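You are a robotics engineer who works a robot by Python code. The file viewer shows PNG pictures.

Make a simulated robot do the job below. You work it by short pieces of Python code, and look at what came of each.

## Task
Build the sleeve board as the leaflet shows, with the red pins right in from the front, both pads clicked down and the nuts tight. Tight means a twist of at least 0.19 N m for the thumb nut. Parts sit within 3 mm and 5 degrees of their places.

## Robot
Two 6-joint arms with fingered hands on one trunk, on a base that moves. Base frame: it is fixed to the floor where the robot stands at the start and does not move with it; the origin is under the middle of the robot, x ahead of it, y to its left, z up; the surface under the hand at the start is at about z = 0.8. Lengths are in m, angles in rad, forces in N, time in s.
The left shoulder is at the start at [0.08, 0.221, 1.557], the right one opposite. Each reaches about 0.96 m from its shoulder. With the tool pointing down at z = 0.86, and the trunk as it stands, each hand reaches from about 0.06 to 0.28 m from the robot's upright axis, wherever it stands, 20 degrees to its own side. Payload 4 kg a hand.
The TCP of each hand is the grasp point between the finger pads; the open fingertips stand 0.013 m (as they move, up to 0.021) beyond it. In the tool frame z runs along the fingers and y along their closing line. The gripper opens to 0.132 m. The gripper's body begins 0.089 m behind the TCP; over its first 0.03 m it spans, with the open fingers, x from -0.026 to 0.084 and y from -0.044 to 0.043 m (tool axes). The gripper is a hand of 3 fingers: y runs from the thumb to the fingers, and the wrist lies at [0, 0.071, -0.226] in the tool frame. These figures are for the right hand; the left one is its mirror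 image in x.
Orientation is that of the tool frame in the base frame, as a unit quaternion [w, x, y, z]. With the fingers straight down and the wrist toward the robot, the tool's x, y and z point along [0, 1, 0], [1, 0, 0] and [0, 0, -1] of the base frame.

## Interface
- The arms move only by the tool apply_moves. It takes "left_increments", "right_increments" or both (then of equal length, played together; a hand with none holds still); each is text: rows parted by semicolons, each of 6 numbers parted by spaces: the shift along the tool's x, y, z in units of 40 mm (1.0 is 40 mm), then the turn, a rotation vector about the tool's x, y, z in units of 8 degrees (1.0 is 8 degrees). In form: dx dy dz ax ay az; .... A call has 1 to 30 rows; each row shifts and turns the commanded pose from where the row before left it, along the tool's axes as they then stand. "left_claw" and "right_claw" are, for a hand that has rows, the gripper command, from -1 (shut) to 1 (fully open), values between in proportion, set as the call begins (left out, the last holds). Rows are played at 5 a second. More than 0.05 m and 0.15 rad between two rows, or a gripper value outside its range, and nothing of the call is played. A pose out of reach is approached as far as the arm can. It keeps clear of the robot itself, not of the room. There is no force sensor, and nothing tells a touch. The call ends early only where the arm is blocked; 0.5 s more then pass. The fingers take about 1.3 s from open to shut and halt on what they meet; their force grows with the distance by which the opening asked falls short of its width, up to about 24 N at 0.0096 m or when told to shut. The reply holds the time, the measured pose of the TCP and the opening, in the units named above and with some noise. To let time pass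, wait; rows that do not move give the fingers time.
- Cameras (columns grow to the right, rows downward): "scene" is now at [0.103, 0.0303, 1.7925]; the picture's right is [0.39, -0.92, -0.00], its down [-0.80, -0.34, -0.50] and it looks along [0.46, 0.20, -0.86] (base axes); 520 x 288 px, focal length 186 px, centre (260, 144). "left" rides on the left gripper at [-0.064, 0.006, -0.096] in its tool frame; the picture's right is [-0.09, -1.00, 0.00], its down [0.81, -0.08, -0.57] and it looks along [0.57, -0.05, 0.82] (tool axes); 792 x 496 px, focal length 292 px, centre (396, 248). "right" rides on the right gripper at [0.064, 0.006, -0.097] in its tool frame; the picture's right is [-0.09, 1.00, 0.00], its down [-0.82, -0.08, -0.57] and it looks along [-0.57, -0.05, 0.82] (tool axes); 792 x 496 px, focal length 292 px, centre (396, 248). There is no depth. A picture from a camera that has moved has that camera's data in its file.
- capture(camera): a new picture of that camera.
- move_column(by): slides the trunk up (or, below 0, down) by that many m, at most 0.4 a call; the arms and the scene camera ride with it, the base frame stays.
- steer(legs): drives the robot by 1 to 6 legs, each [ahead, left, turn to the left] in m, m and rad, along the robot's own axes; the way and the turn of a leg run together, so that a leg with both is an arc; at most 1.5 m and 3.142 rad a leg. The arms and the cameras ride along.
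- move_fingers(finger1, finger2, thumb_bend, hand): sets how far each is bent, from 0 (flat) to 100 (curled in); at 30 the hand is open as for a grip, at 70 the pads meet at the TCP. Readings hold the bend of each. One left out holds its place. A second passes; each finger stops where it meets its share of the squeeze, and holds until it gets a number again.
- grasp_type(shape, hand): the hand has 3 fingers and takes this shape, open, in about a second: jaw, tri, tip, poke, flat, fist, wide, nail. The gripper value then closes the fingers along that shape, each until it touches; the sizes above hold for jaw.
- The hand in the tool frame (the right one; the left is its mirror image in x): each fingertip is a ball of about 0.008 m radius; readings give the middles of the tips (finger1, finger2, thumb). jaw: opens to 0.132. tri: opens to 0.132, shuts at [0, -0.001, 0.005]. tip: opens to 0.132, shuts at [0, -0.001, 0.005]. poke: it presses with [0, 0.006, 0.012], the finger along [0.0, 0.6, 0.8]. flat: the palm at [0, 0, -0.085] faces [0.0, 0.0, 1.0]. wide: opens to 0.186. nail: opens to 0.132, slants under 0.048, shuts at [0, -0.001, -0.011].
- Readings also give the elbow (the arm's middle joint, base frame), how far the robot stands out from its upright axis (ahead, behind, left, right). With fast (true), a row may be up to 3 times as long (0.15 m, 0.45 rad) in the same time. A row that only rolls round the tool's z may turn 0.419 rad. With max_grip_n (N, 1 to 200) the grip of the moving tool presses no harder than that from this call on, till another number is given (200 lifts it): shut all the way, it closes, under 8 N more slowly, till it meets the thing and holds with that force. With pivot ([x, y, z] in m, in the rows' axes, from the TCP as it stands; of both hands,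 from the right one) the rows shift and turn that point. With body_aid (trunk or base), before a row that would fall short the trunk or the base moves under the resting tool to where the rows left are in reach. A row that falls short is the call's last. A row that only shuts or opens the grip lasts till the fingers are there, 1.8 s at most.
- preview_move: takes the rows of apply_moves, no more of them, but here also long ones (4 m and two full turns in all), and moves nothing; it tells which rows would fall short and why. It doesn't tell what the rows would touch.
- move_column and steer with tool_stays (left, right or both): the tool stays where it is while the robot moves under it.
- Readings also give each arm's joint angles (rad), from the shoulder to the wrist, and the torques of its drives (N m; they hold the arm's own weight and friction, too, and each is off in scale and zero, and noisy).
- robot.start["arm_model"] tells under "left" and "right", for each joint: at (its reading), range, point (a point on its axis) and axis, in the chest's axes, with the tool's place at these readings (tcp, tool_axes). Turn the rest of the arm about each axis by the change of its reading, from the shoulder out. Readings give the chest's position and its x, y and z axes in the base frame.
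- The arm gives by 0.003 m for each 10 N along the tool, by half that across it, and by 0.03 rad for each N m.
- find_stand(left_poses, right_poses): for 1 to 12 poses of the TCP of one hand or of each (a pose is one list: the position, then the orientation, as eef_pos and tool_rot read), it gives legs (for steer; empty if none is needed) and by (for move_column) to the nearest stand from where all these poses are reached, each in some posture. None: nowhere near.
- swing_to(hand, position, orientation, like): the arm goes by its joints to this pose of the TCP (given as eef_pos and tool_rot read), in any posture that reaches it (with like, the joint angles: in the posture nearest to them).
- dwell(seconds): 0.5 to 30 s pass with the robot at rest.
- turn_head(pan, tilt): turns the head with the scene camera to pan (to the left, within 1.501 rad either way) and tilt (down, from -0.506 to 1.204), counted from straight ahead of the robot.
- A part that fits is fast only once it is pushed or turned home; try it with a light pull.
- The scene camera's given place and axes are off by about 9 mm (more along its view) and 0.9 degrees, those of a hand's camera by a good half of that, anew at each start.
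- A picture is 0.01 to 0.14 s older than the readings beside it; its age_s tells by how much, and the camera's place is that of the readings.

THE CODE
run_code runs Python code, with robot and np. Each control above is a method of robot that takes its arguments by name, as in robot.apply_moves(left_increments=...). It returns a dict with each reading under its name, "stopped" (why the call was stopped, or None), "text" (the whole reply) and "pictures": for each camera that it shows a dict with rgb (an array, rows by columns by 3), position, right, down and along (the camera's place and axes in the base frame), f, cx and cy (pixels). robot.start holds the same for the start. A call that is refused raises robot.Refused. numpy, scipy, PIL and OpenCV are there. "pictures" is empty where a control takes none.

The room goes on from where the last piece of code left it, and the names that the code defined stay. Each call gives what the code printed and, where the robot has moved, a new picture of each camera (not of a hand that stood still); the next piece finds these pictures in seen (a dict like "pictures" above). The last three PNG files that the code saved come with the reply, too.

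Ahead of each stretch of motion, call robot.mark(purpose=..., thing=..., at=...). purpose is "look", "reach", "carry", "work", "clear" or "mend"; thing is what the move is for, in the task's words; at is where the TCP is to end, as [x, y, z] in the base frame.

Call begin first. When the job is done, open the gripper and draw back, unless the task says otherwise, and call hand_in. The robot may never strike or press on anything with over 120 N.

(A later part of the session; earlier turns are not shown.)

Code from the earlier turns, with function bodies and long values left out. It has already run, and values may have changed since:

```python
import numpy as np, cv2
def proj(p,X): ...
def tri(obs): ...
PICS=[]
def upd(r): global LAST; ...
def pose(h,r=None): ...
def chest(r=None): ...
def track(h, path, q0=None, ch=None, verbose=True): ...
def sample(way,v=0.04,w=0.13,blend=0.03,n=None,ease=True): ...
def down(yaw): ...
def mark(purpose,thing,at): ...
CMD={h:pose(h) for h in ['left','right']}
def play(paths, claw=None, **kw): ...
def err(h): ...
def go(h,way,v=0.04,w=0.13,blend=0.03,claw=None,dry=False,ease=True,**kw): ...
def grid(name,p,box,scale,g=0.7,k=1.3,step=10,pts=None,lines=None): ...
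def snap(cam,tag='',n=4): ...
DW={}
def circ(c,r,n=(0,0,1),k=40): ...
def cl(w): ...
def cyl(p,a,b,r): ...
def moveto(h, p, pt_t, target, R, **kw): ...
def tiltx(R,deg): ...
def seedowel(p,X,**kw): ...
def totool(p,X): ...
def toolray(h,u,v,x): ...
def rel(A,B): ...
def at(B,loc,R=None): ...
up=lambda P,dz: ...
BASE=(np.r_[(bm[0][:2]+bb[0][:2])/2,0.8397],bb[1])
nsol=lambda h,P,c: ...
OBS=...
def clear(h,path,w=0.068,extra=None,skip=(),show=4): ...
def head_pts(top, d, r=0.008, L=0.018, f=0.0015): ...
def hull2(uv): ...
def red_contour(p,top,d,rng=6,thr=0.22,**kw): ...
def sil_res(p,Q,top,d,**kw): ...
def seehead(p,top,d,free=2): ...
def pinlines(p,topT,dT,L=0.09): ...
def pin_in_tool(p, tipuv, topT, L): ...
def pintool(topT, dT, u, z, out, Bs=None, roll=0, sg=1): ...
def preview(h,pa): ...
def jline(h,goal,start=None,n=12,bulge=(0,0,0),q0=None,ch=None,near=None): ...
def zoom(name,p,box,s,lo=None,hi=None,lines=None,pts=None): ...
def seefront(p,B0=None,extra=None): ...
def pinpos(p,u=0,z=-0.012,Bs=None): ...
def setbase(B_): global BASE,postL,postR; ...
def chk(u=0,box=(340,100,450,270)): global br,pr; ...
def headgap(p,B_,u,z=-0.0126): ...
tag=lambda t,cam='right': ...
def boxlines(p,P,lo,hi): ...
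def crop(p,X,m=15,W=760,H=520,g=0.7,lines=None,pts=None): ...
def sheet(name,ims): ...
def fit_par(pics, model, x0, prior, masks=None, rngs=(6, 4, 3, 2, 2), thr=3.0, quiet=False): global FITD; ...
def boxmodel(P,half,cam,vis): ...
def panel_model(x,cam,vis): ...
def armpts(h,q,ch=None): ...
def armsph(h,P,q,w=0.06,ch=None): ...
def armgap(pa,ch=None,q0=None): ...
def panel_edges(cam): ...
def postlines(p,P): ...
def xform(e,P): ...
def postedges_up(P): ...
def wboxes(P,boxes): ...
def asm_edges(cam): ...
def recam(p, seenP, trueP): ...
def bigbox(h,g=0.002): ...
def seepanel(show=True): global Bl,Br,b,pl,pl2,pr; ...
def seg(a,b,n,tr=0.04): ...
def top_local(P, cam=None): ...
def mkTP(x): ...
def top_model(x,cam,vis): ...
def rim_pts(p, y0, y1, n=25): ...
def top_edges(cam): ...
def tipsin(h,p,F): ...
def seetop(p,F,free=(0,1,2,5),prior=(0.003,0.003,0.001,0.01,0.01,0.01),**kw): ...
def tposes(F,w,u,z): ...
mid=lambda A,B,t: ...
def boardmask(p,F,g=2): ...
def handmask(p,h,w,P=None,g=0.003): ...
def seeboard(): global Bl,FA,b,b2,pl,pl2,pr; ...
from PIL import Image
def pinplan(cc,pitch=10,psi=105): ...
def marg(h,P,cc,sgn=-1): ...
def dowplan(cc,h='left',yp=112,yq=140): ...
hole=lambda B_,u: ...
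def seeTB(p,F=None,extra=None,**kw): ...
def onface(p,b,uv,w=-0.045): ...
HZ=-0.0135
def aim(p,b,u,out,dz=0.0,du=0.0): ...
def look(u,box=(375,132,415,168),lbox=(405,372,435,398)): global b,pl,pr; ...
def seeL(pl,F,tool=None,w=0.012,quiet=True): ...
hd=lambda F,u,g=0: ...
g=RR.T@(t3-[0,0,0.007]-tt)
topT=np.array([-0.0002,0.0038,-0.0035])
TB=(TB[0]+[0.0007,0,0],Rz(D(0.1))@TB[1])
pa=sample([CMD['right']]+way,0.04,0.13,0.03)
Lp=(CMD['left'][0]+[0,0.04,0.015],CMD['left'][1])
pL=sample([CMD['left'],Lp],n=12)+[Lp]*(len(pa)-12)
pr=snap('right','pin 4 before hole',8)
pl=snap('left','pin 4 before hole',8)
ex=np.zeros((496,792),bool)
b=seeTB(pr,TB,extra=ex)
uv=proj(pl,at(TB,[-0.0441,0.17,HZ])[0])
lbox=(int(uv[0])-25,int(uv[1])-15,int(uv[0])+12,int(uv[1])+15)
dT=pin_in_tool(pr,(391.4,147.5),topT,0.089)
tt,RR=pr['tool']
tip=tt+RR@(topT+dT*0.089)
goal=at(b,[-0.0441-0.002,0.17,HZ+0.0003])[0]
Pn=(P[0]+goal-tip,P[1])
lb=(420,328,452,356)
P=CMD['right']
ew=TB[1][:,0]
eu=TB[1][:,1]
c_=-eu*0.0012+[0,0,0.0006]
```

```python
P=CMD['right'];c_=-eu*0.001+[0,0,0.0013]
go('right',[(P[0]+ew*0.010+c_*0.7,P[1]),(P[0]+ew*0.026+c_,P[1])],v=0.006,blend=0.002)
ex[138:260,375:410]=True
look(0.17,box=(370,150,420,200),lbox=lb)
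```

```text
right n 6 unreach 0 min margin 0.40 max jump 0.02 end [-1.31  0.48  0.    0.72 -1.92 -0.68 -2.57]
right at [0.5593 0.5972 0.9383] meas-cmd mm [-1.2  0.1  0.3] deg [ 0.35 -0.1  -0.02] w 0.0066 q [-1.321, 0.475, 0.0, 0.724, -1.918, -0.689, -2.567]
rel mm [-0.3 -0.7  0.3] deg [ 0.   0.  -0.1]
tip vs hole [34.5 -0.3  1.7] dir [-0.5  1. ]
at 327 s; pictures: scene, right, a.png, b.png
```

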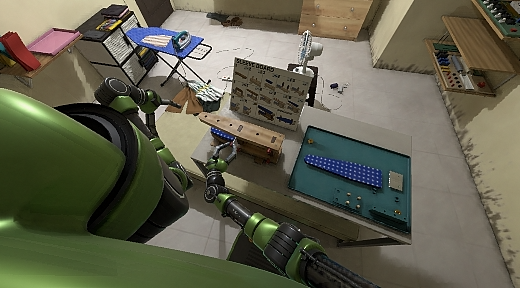

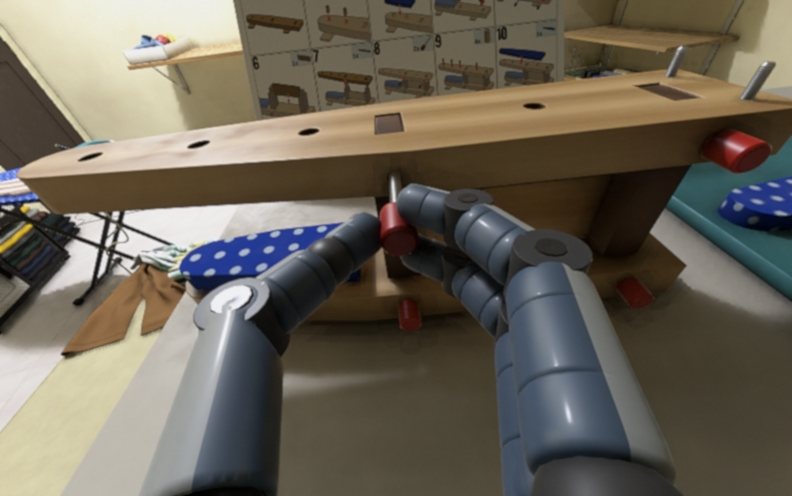

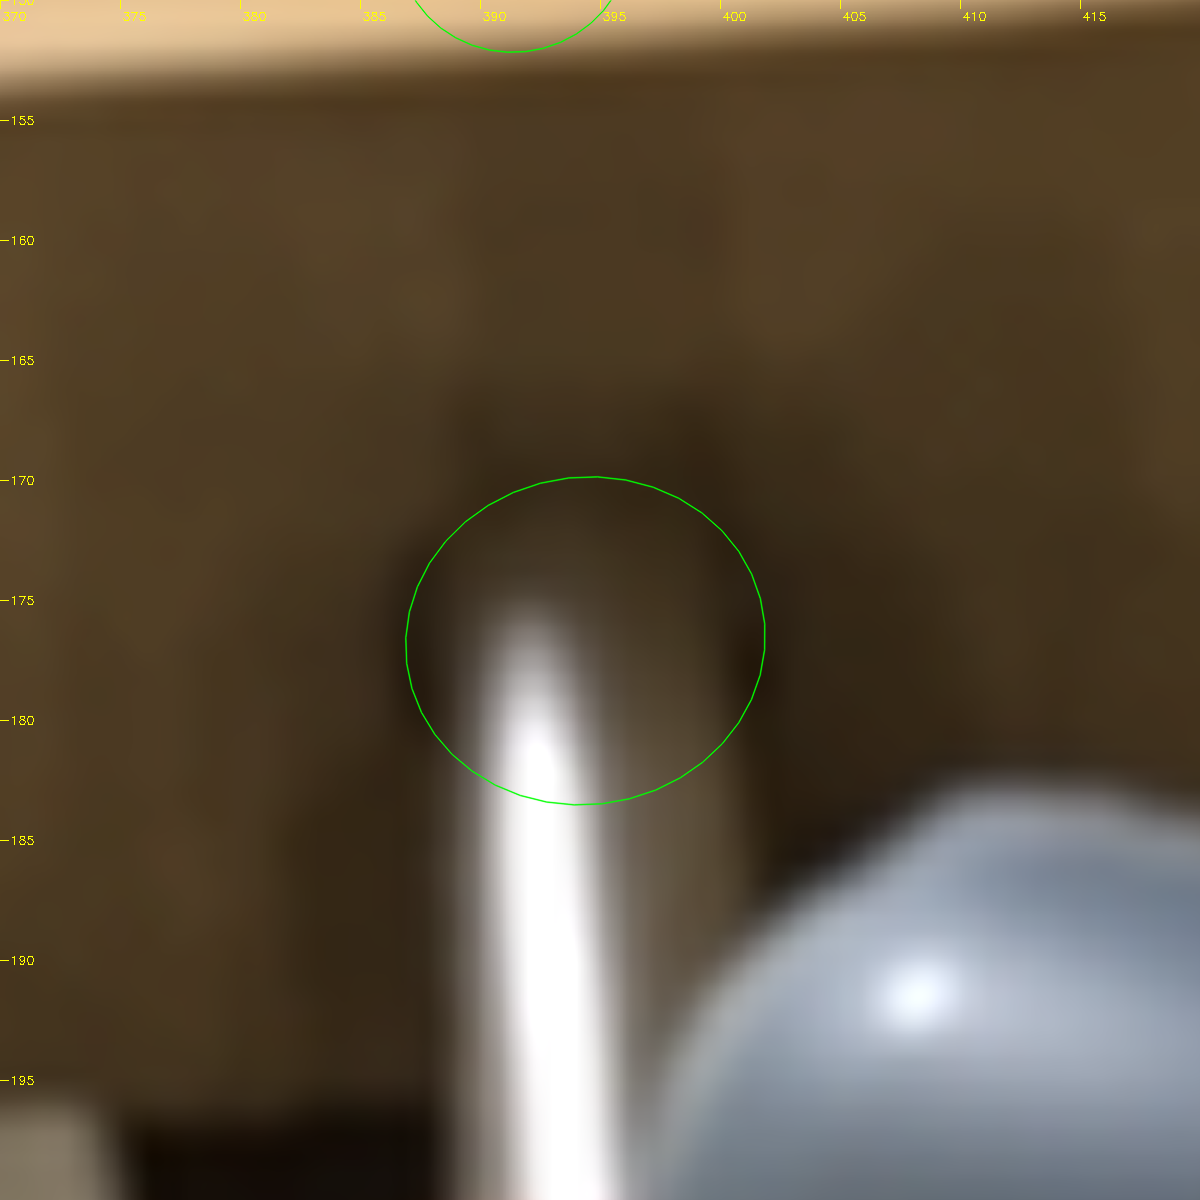

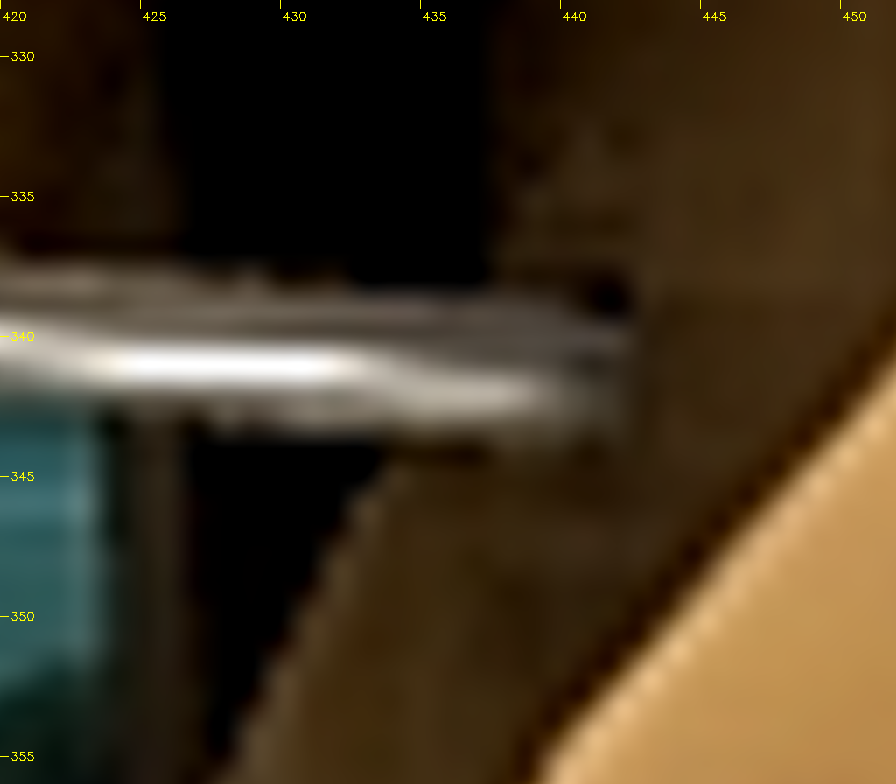

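```python
P=CMD['right'];bl0=seeL(pl,TB,pr['tool'])
go('right',[(P[0]+ew*0.0355,P[1])],v=0.008)
look(0.17,box=(360,180,440,270),lbox=lb)
bl=seeL(pl,bl0,pr['tool'],quiet=False);rel(bl,bl0)
L=[proj(pl,circ(at(bl,[w_,0.17,HZ])[0],0.008,bl[1][:,0])) for w_ in (-0.0648,-0.0448)]
zoom('a.png',pl,(415,325,455,360),28,lo=0,hi=160,lines=L)
```

```text
right n 7 unreach 0 min margin 0.44 max jump 0.02 end [-1.25  0.53  0.    0.62 -2.02 -0.64 -2.47]
right at [0.5949 0.5981 0.9385] meas-cmd mm [-1.   0.5  0.5] deg [ 0.35 -0.1  -0.02] w 0.0066 q [-1.255, 0.531, 0.0, 0.627, -2.019, -0.649, -2.47]
rel mm [0.2 0.1 0. ] deg [ 0.    0.   -0.19]
tip vs hole [69.1  0.1  1.8] dir [-0.4  1.1]
fit d mm [ 0.19 -0.15 -0.02] deg [0.   0.   0.02] n 380 inl 339 med 0.26 sd [0.38 0.42 0.29 1.29]
rel mm [ 0.2 -0.1 -0. ] deg [0.   0.   0.02]
at 329 s; pictures: scene, right, b.png, a.png
```

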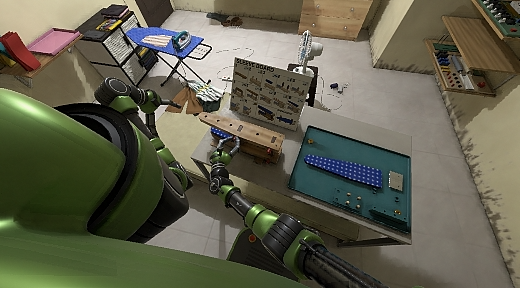

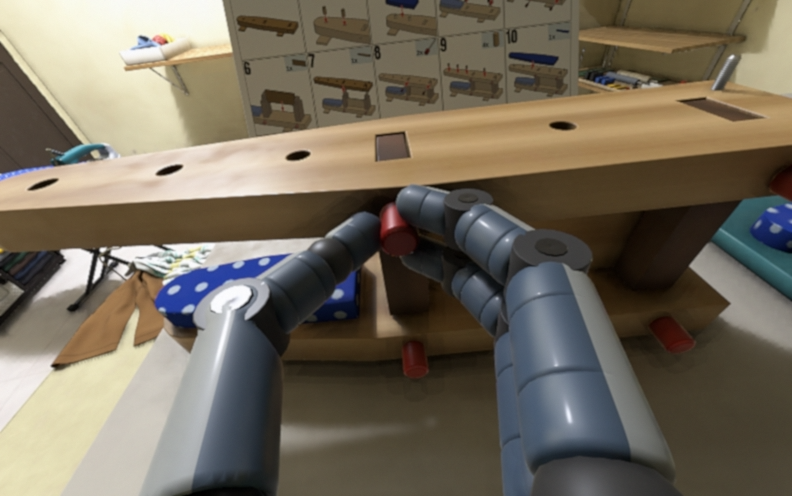

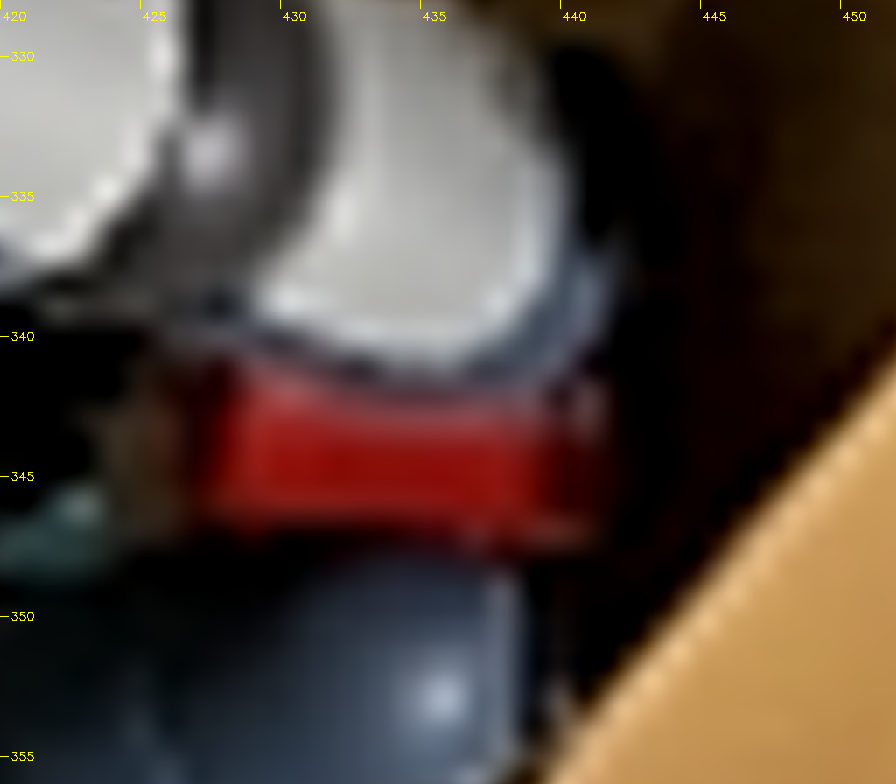

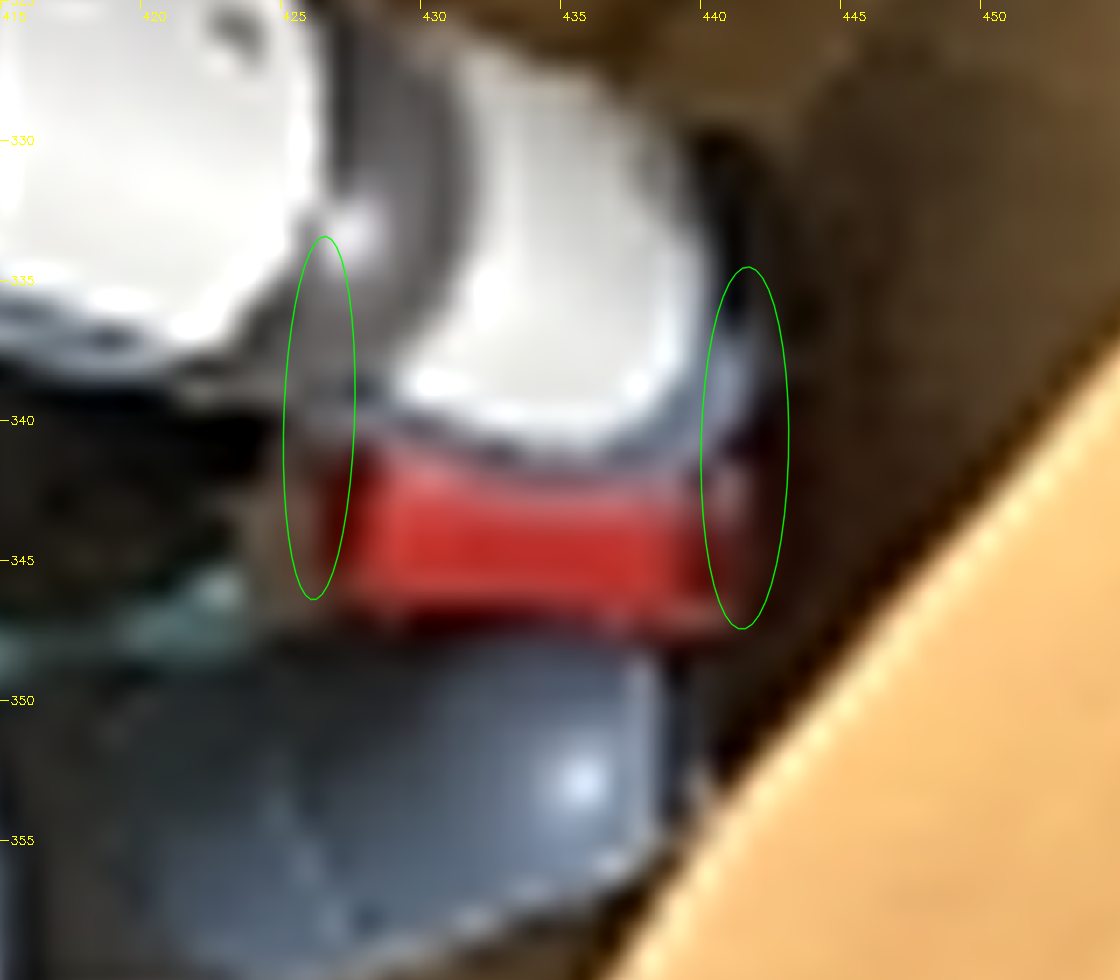

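```python
P=CMD['right']
play({'right':[(P[0]+ew*s,P[1]) for s in (0.001,0.002,0.002)]});err('right')
pl=snap('left','pin 4 pressed',8);bl=seeL(pl,bl0,pose('right'));rel(bl,bl0)
mark('clear','red pin',P[0]-ew*0.05)
play({'right':[(P[0]+ew*s,P[1]) for s in (0.001,0.001,-0.001,-0.008,-0.02,-0.035,-0.047,-0.052)]},{'right':cl(0.03)});err('right')
pr=snap('right','pin 4 released',8);pl=snap('left','pin 4 released',8)
bl=seeL(pl,bl0,pr['tool'],0.03);rel(bl,bl0);b=seeTB(pr,b,extra=ex)
L=[proj(pl,circ(at(bl,[w_,u_,HZ])[0],0.008,bl[1][:,0])) for w_ in (-0.0648,-0.0448) for u_ in (0,0.17)]
zoom('a.png',pl,(395,325,455,395),15,lo=0,hi=160,lines=L)
headgap(pr,b,0.17,HZ-0.0007);headgap(pr,b,0.0,HZ-0.0007)
```

```text
right at [0.5954 0.5983 0.9382] meas-cmd mm [-2.6  0.8  0.2] deg [ 0.28 -0.09  0.06] w 0.0065 q [-1.253, 0.538, 0.0, 0.616, -2.028, -0.651, -2.461]
rel mm [2.  0.5 1. ] deg [0.  0.  0.1]
right at [0.5421 0.5977 0.937 ] meas-cmd mm [-1.9  0.9 -1. ] deg [ 0.29 -0.    0.07] w 0.0297 q [-1.353, 0.457, 0.0, 0.752, -1.883, -0.714, -2.597]
rel mm [1.6 0.6 1.1] deg [0. 0. 0.]
fit d mm [-0.97  1.16 -0.42] deg [0.   0.   0.06] n 582 inl 442 med 0.36 sd [0.41 0.18 0.13 1.05]
rel mm [-1.   1.2 -0.4] deg [0.   0.   0.06]
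head offset w,u mm [0.3 1.6] 45 0.39
head offset w,u mm [ 0.2 -0.5] 60 0.28
at 332 s; pictures: scene, right, a.png
```

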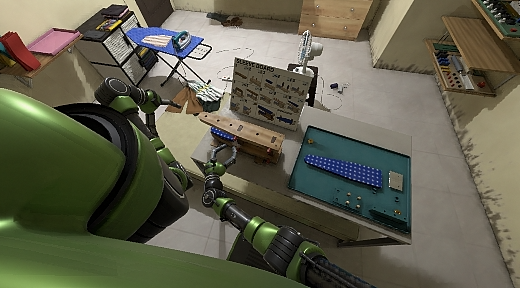

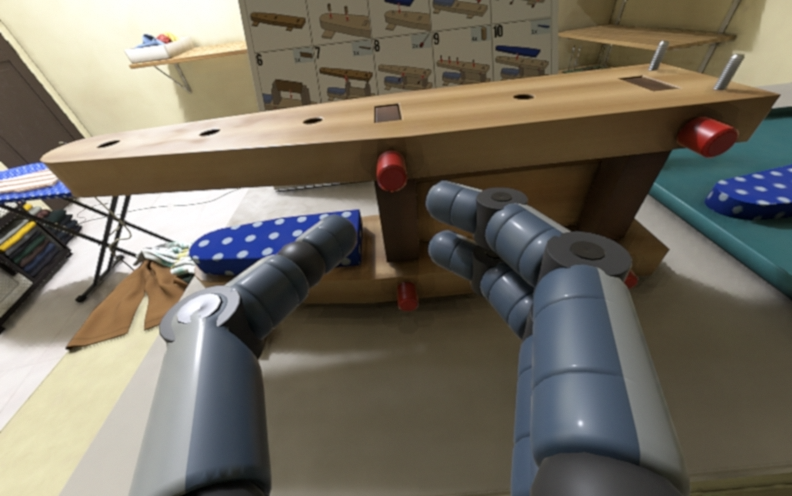

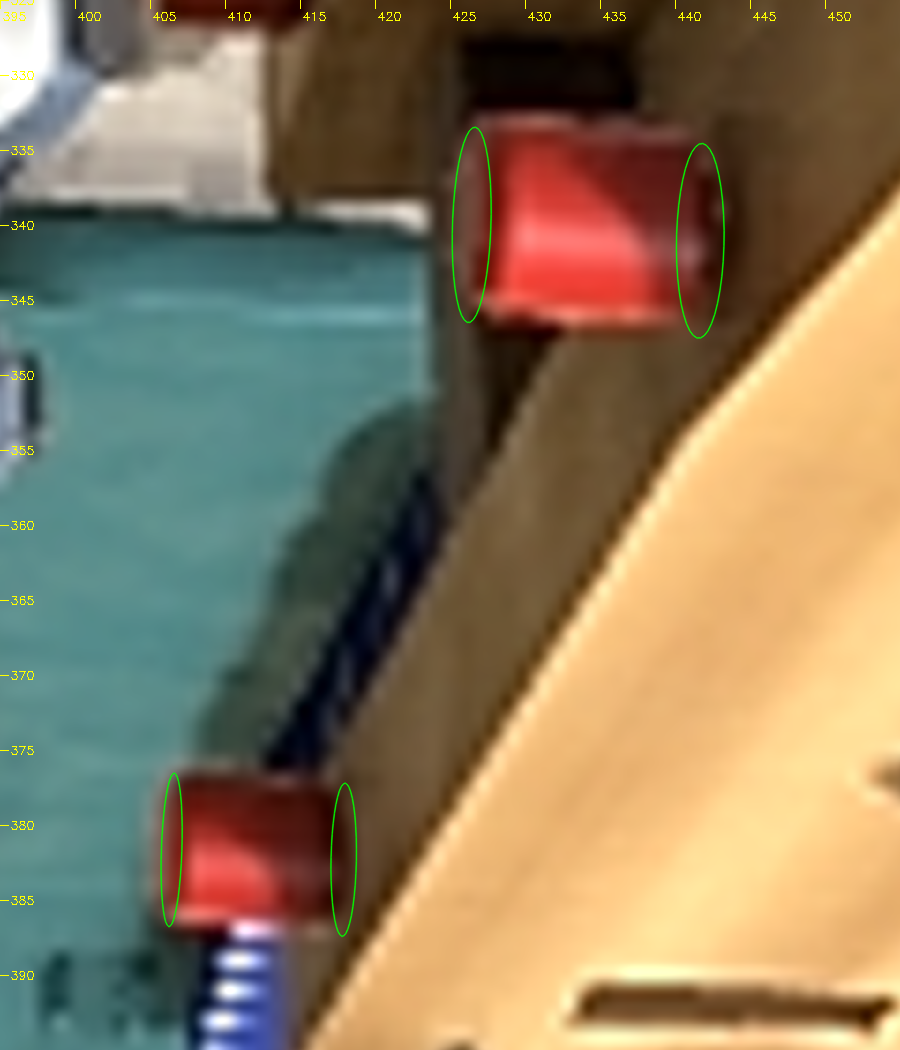

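```python
OBS['h3']=(BASE,(-0.066,0.162,0.089),(-0.045,0.178,0.105))
p1=tag('at panel');p2=tag('pre pin 4');p3=tag('pre panel')
zoom('a.png',p1,(60,40,330,240),5)
zoom('b.png',p2,(295,245,405,330),12)
p4=tag('at pin 4');zoom('c.png',p4,(280,250,420,370),9)
```

```text
at 332 s; pictures: a.png, b.png, c.png
```

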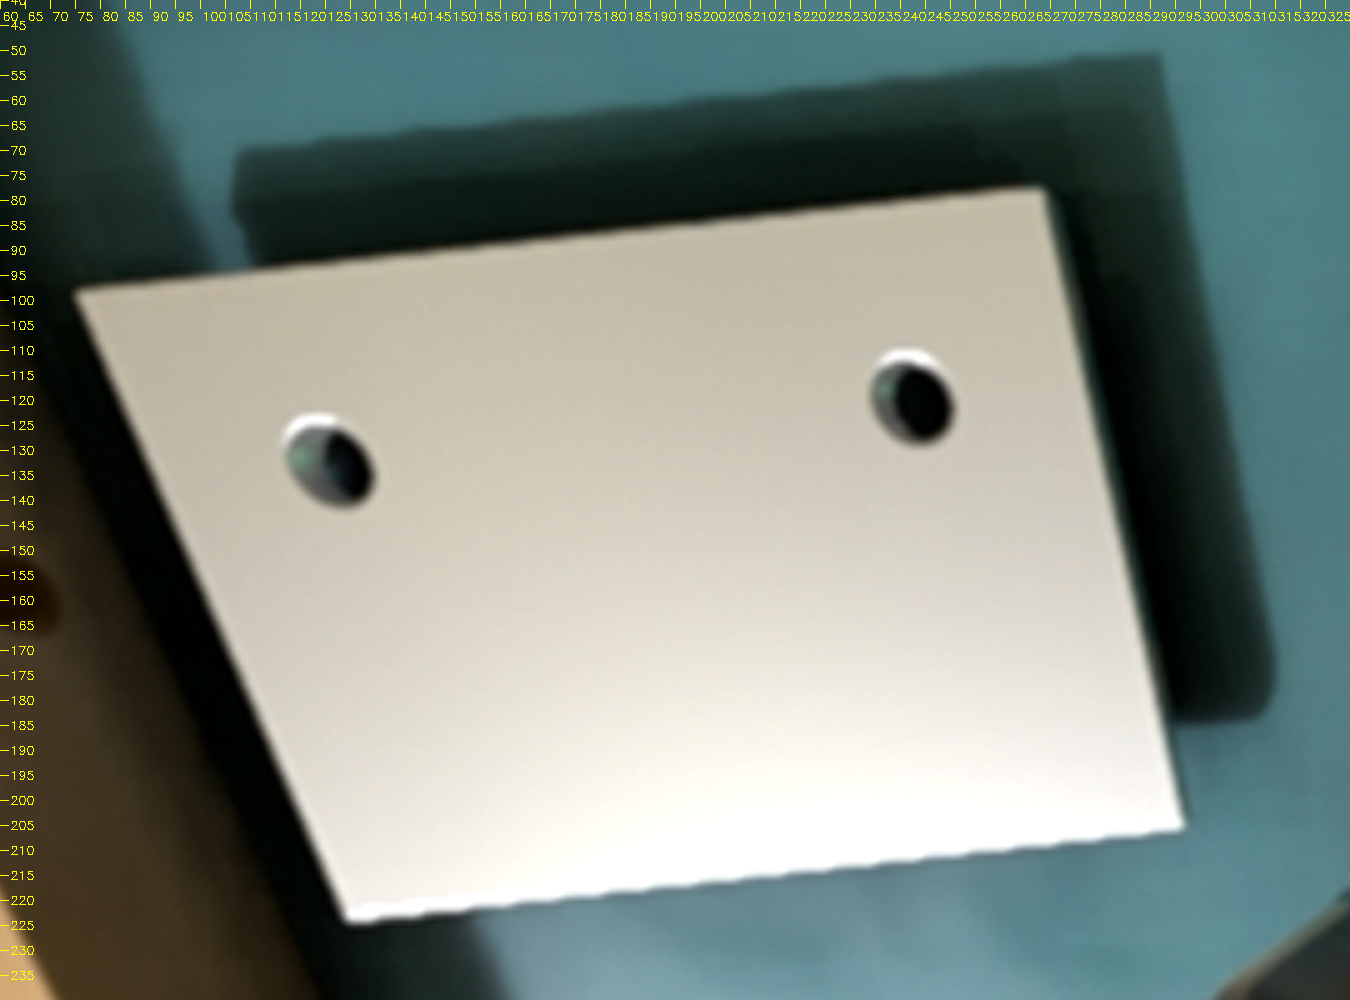

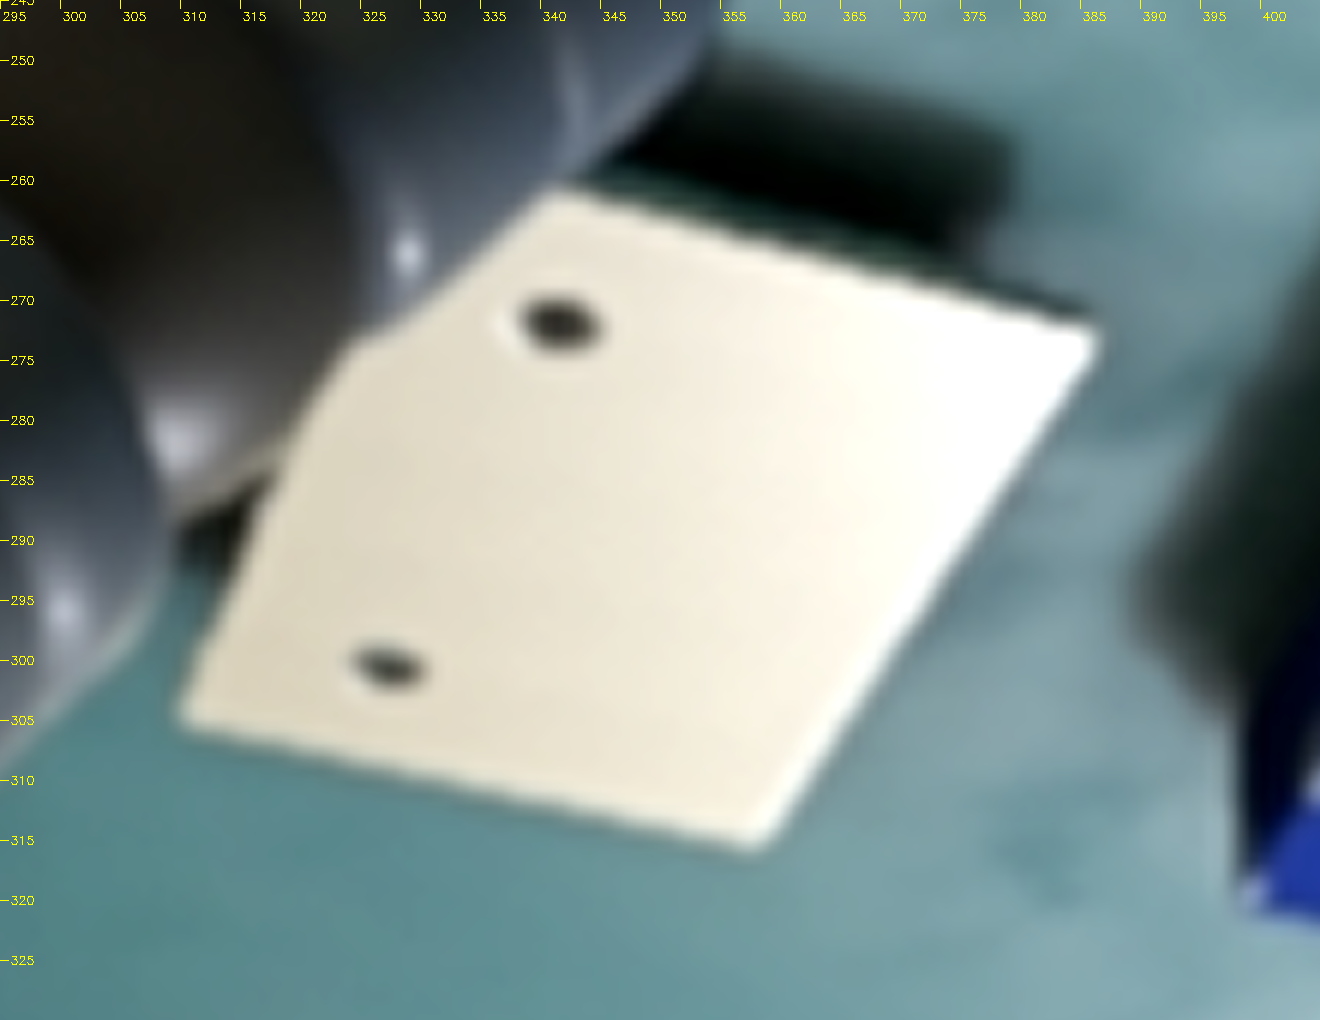

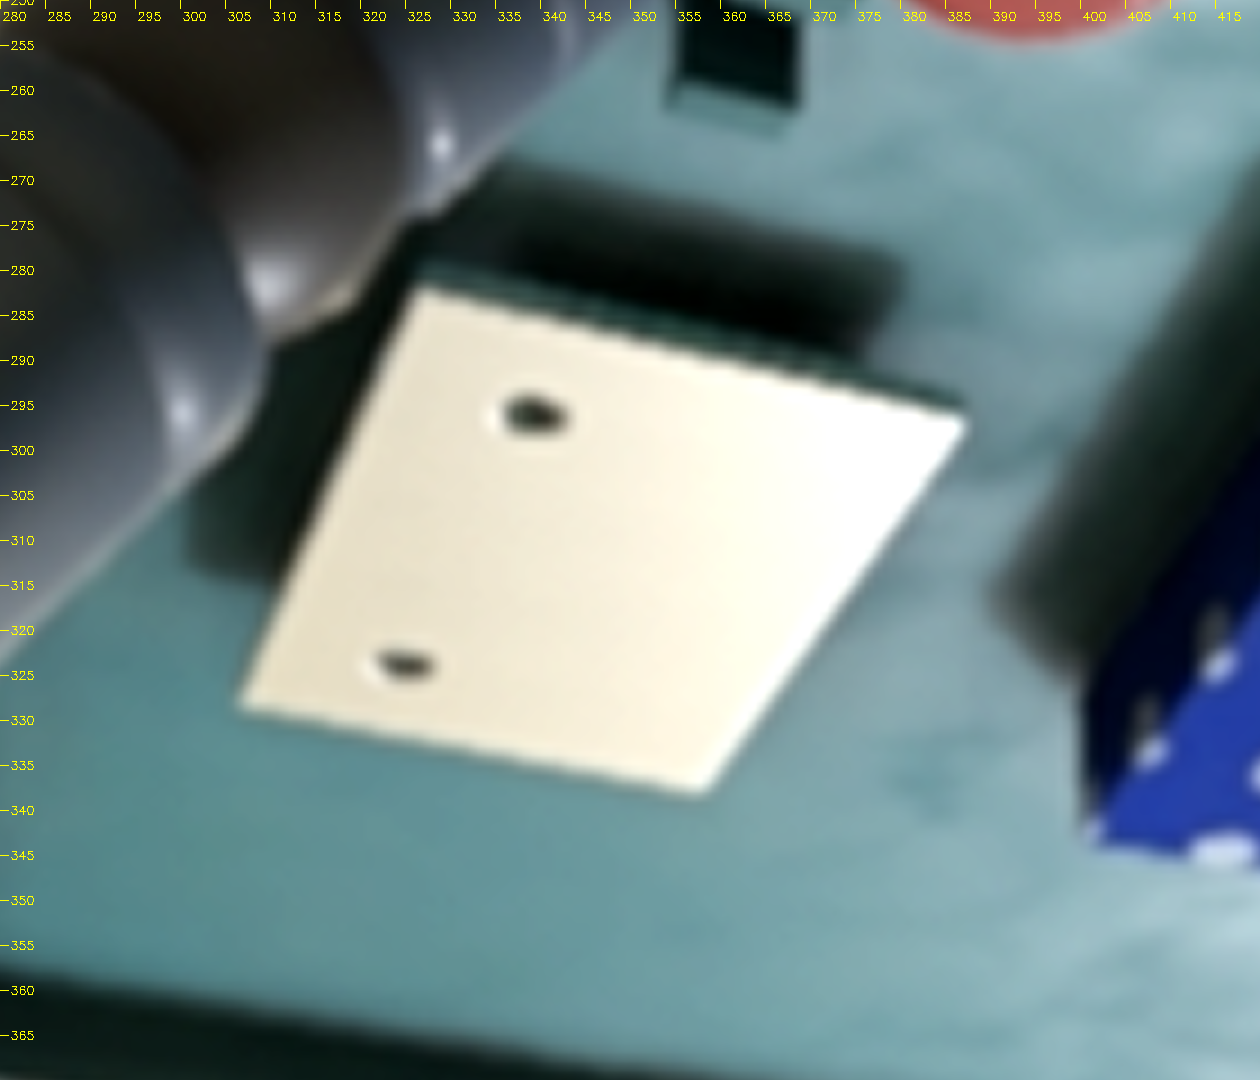

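```python
pts={'back -Y':((75,98.3),(306.2,328.7)),'front -Y':((263.8,77.3),(326.2,281.5)),'front +Y':((291.7,205.6),(387.8,296.6)),'back +Y':((124.2,224.6),(358.2,338.5)),'hole back':((120.6,132.0),(324,323.8)),'hole front':((237.2,119.4),(338.6,296.0))}
PLP={}
for k,(a,b_) in pts.items():
    X=tri([(p1,*a),(p4,*b_)]);print(k,X);PLP[k]=X
```

```text
back -Y (array([ 0.7962, -0.2032,  0.8147]), [array([0.2, 0.2]), array([-0.1,  0. ])])
front -Y (array([ 0.7128, -0.2052,  0.8114]), [array([1. , 1.5]), array([-0.7,  0.2])])
front +Y (array([ 0.7124, -0.1453,  0.811 ]), [array([1.2, 1.9]), array([-1.2, -0.1])])
back +Y (array([ 0.7993, -0.1439,  0.8128]), [array([1.5, 1.4]), array([-0.8,  0.1])])
hole back (array([ 0.7841, -0.1879,  0.812 ]), [array([1.3, 1.1]), array([-0.5,  0.2])])
hole front (array([ 0.729 , -0.1888,  0.812 ]), [array([1.2, 1.5]), array([-0.8,  0.2])])
at 332 s; pictures: none, as the robot has not moved
```

```python
ims=[]
for i in (39,40,43,44):
    p=PICS[i];ims.append(np.pad(grid(None,p,(320,170,480,290),4.3,step=20)[:515,:688],((0,5),(0,5),(0,0))))
Image.fromarray(np.vstack([np.hstack(ims[:2]),np.hstack(ims[2:])])).save('a.png')
for i in (39,40,43,44): print(PICS[i]['tool'][0].round(4))
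```

```text
[0.5523 0.0617 0.8623]
[0.5541 0.0606 0.8276]
[0.553  0.0664 0.8687]
[0.6503 0.6671 0.8707]
at 332 s; pictures: a.png
```

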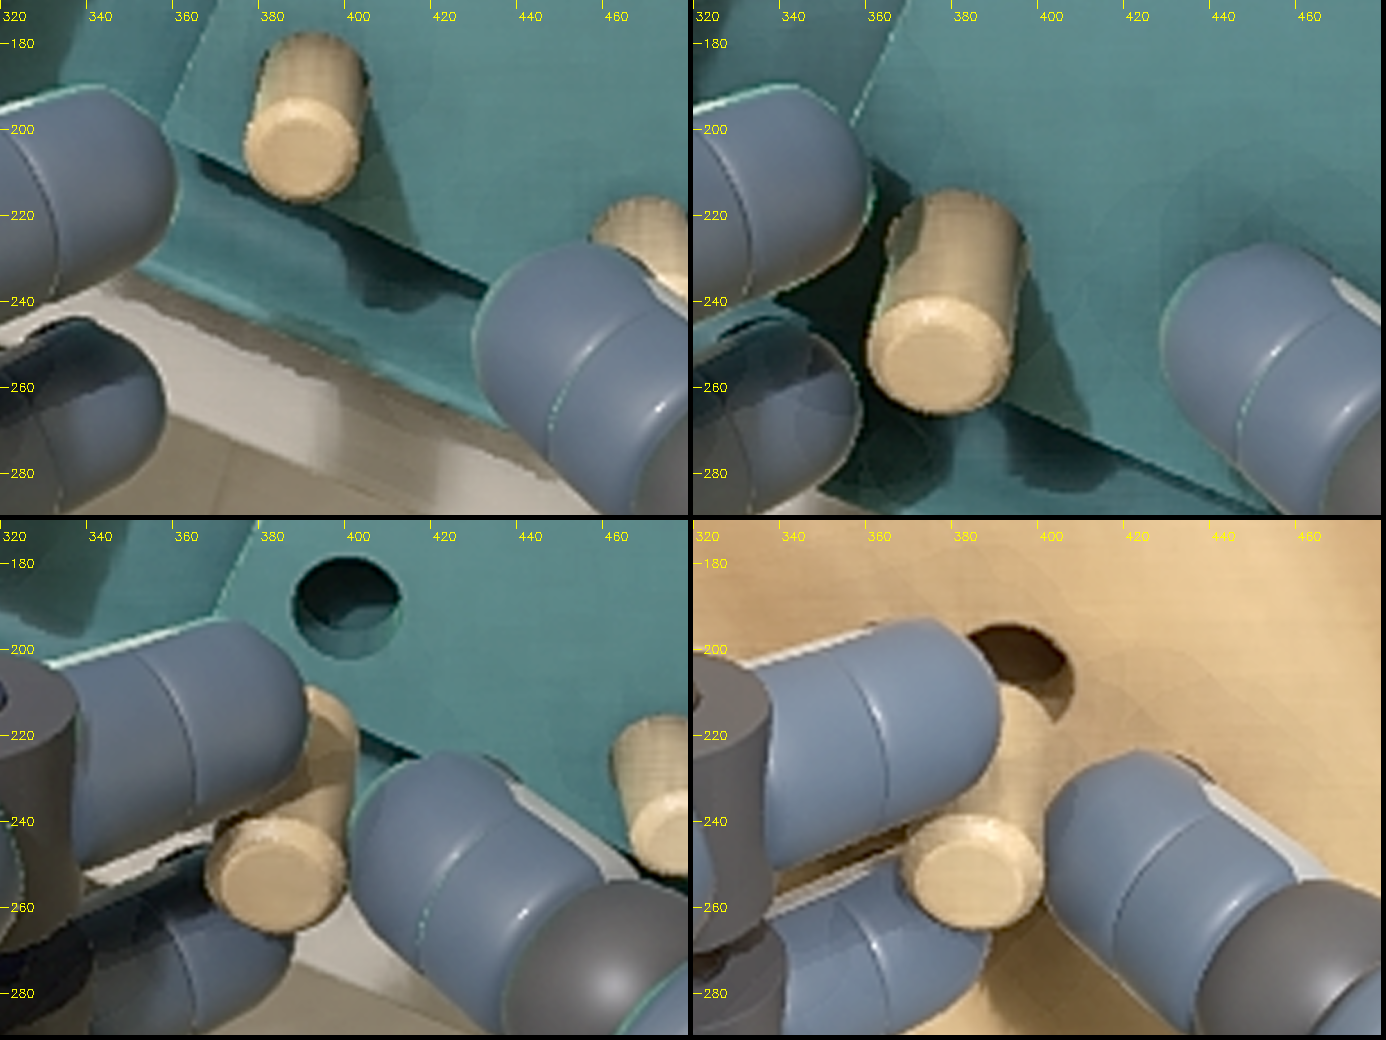

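```python
t=seedowel(PICS[40],DW['fl']);print(totool(PICS[40],t-[0,0,0.0055])*1e3)
for i in (41,42,43): print(PICS[i]['tool'][0].round(4))
print(toolray('left',384,252.5,0.0)*1e3)
c=chest()[0];print(c)
# right parks over the plate
for pk_ in ([0.66,-0.26,0.93],[0.68,-0.25,0.92],[0.70,-0.26,0.93]):
    for yaw in (110,120,130):
        Rp=(np.array(pk_),down(yaw));print(pk_,yaw,nsol('right',Rp,c))
```

```text
fit d mm [-1.23 -0.31  0.  ] deg [0. 0. 0.] n 47 inl 47 med 0.11 sd [0.18 0.09]
[-0.193   6.05    3.4659]
[0.5544 0.0621 0.8266]
[0.5544 0.0621 0.8267]
[0.553  0.0664 0.8687]
[-0.      3.7734  0.1486]
[0.1252 0.2636 1.438 ]
[0.66, -0.26, 0.93] 110 [([0.5, 0.32, 0.0, 1.53, -0.46, -1.32, -2.42], 0.58)]
[0.66, -0.26, 0.93] 120 [([0.52, 0.3, 0.0, 1.56, -0.35, -1.25, -2.61], 0.4)]
[0.66, -0.26, 0.93] 130 [([0.54, 0.29, 0.0, 1.58, -0.23, -1.2, -2.8], 0.2)]
[0.68, -0.25, 0.92] 110 [([0.46, 0.36, 0.0, 1.46, -0.48, -1.29, -2.37], 0.63)]
[0.68, -0.25, 0.92] 120 [([0.48, 0.33, 0.0, 1.49, -0.38, -1.23, -2.55], 0.45)]
[0.68, -0.25, 0.92] 130 [([0.5, 0.32, 0.0, 1.51, -0.26, -1.17, -2.75], 0.25)]
[0.7, -0.26, 0.93] 110 [([0.46, 0.42, 0.0, 1.38, -0.48, -1.29, -2.37], 0.63)]
[0.7, -0.26, 0.93] 120 [([0.48, 0.4, 0.0, 1.42, -0.38, -1.22, -2.55], 0.45)]
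[0.7, -0.26, 0.93] 130 [([0.5, 0.38, 0.0, 1.44, -0.26, -1.17, -2.75], 0.25)]
at 332 s; pictures: none, as the robot has not moved
```

```python
ax_t=np.array([0,0.004,0.0036]);Rg=tiltx(down(112),-4);Rq=tiltx(down(140),-4)
dpick=lambda X:(np.r_[X[:2],0.8245]-Rg@ax_t,Rg)
P=CMD['right'];Rp=(np.array([0.68,-0.25,0.92]),down(115));A=(P[0]-ew*0.02+[0,-0.02,0.01],P[1])
wr=[A]+jline('right',Rp,start=A,bulge=(-0.06,0,0.05))
paR=sample([P]+wr,0.045,0.14,0.03);track('right',paR);clear('right',paR,w=0.08,show=5)
pk=dpick(DW['bm']);A2=(np.array([0.53,0.36,1.02]),tiltx(down(135),-4))
wl=jline('left',A2,n=6)+[(np.array([0.575,0.07,0.93]),Rg),up(pk,0.06),up(pk,0.033)]
paL=sample([CMD['left']]+wl,0.045,0.14,0.05);track('left',paL);clear('left',paL,w=0.08,show=5)
d=7;N=max(len(paR),len(paL)+d);pR=paR+[paR[-1]]*(N-len(paR));pL=[CMD['left']]*d+paL+[paL[-1]]*(N-len(paL)-d)
armgap({'right':pR,'left':pL});print(N)
```

```text
right n 23 unreach 0 min margin 0.11 max jump 0.18 end [ 0.46  0.35  0.    1.47 -0.43 -1.26 -2.46]
clear [('h3', 46, 0.5, 10), ('h2', 48, 5.0, 10), ('top', 61, 5.5, 10), ('studs', 68, 5.5, 10), ('tray', 84, 22.0, 0)]
left n 22 unreach 0 min margin 0.14 max jump 0.20 end [-0.83  0.5   0.    1.07  0.24 -0.98  2.71]
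clear [('dowels', 16, 21.0, 10), ('tray', 21, 21.0, 10), ('table', 43, 21.0, 10), ('bpad', 46, 21.0, 10), ('h2', 64, 9.0, 10)]
arm gap mm [ 61  63  65  71  83  99 114 126 136 150 173 205 244 282 306 318 320 310 293 273 253 231 203 169 140 113  94  76  78]
29
at 332 s; pictures: none, as the robot has not moved
```

```python
mark('reach','dowel',pk[0])
upd(robot.grasp_type(shape='jaw',hand='left'))
play({'right':pR[:d],'left':pL[:d]}) if False else None
play({'right':pR,'left':pL},{'left':cl(0.026)},max_grip_n=5);err('right');err('left')
pl=snap('left','above dowel 3',8);pr=snap('right','parked over plate',8)
t=seedowel(pl,DW['bm']);print(t,totool(pl,t-[0,0,0.0055])*1e3)
zoom('a.png',pl,(320,150,480,290),6,lines=cyl(pl,t,t-[0,0,0.018],0.006))
```

```text
right at [ 0.6793 -0.2507  0.9197] meas-cmd mm [-0.7 -0.7 -0.3] deg [-0.02  0.23  0.02] w 0.0298 q [0.454, 0.328, 0.0, 1.501, -0.433, -1.274, -2.463]
left at [0.5945 0.0174 0.8624] meas-cmd mm [-1.  -1.2  1.6] deg [-0.13  0.21 -0.45] w 0.0253 q [-0.833, 0.476, 0.0, 1.122, 0.246, -1.014, 2.719]
fit d mm [1.34 0.07 0.  ] deg [0. 0. 0.] n 44 inl 28 med 0.28 sd [0.19 0.15]
[0.5953 0.0227 0.83  ] [-2.9663  1.9063 38.3698]
at 340 s; pictures: scene, right, left, a.png
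```

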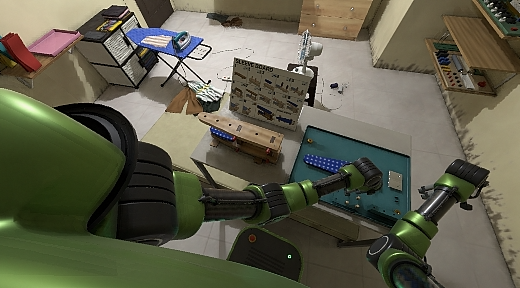

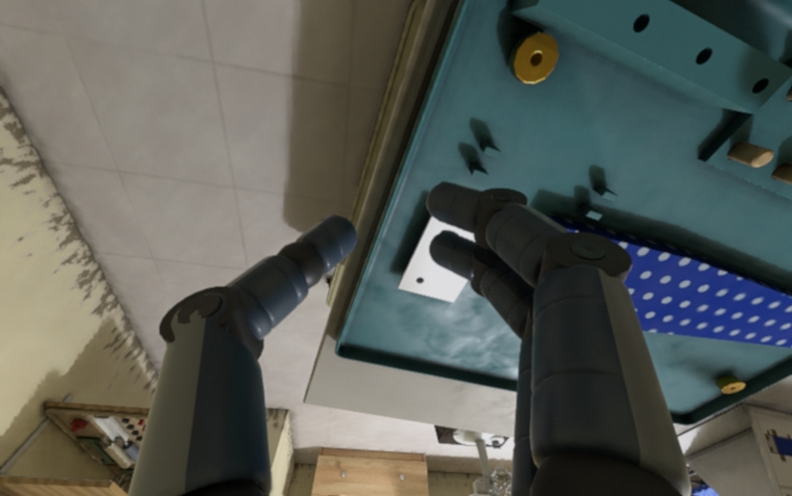

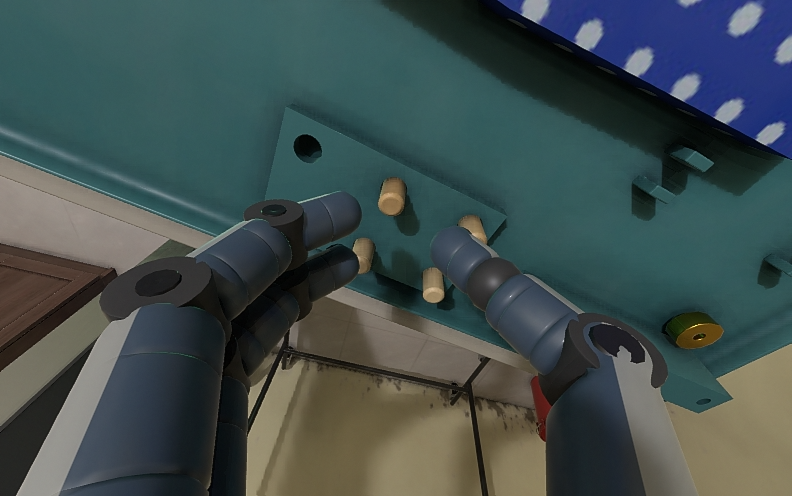

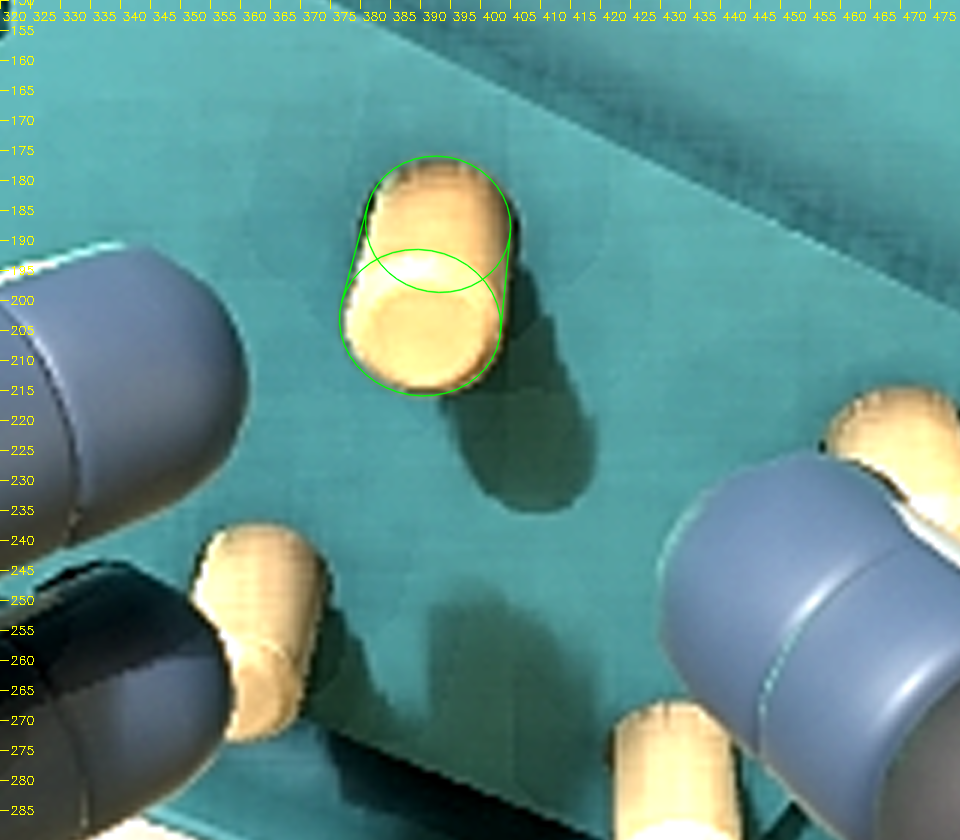

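```python
def dgo(key,t):
    global pl,g
    pk=dpick(t);Pn=moveto('left',pl,[0,0,0],pk[0],pk[1]);Pn[0][2]=pk[0][2]-0.5*(pl['tool'][0][2]-CMD['left'][0][2])
    go('left',[Pn],v=0.015)
    pl=snap('left','at dowel',8);t=seedowel(pl,t);g=totool(pl,t-[0,0,0.0055]);print('grip point in tool',(g*1e3).round(1))
    zoom('a.png',pl,(320,170,480,290),6,lines=cyl(pl,t,t-[0,0,0.018],0.006));return t
t=dgo('bm',(t+DW['bm'])/2)
```

```text
left n 4 unreach 0 min margin 0.29 max jump 0.05 end [-0.82  0.5   0.    0.96  0.26 -0.88  2.69]
left at [0.5932 0.0191 0.8317] meas-cmd mm [-4.1 -0.8  4.8] deg [ 0.21  0.18 -0.52] w 0.0253 q [-0.836, 0.492, 0.0, 1.002, 0.248, -0.909, 2.702]
fit d mm [-1.88 -0.49  0.  ] deg [0. 0. 0.] n 49 inl 44 med 0.17 sd [0.21 0.11]
grip point in tool [-0.3  3.1  7.3]
at 341 s; pictures: scene, left, a.png
```

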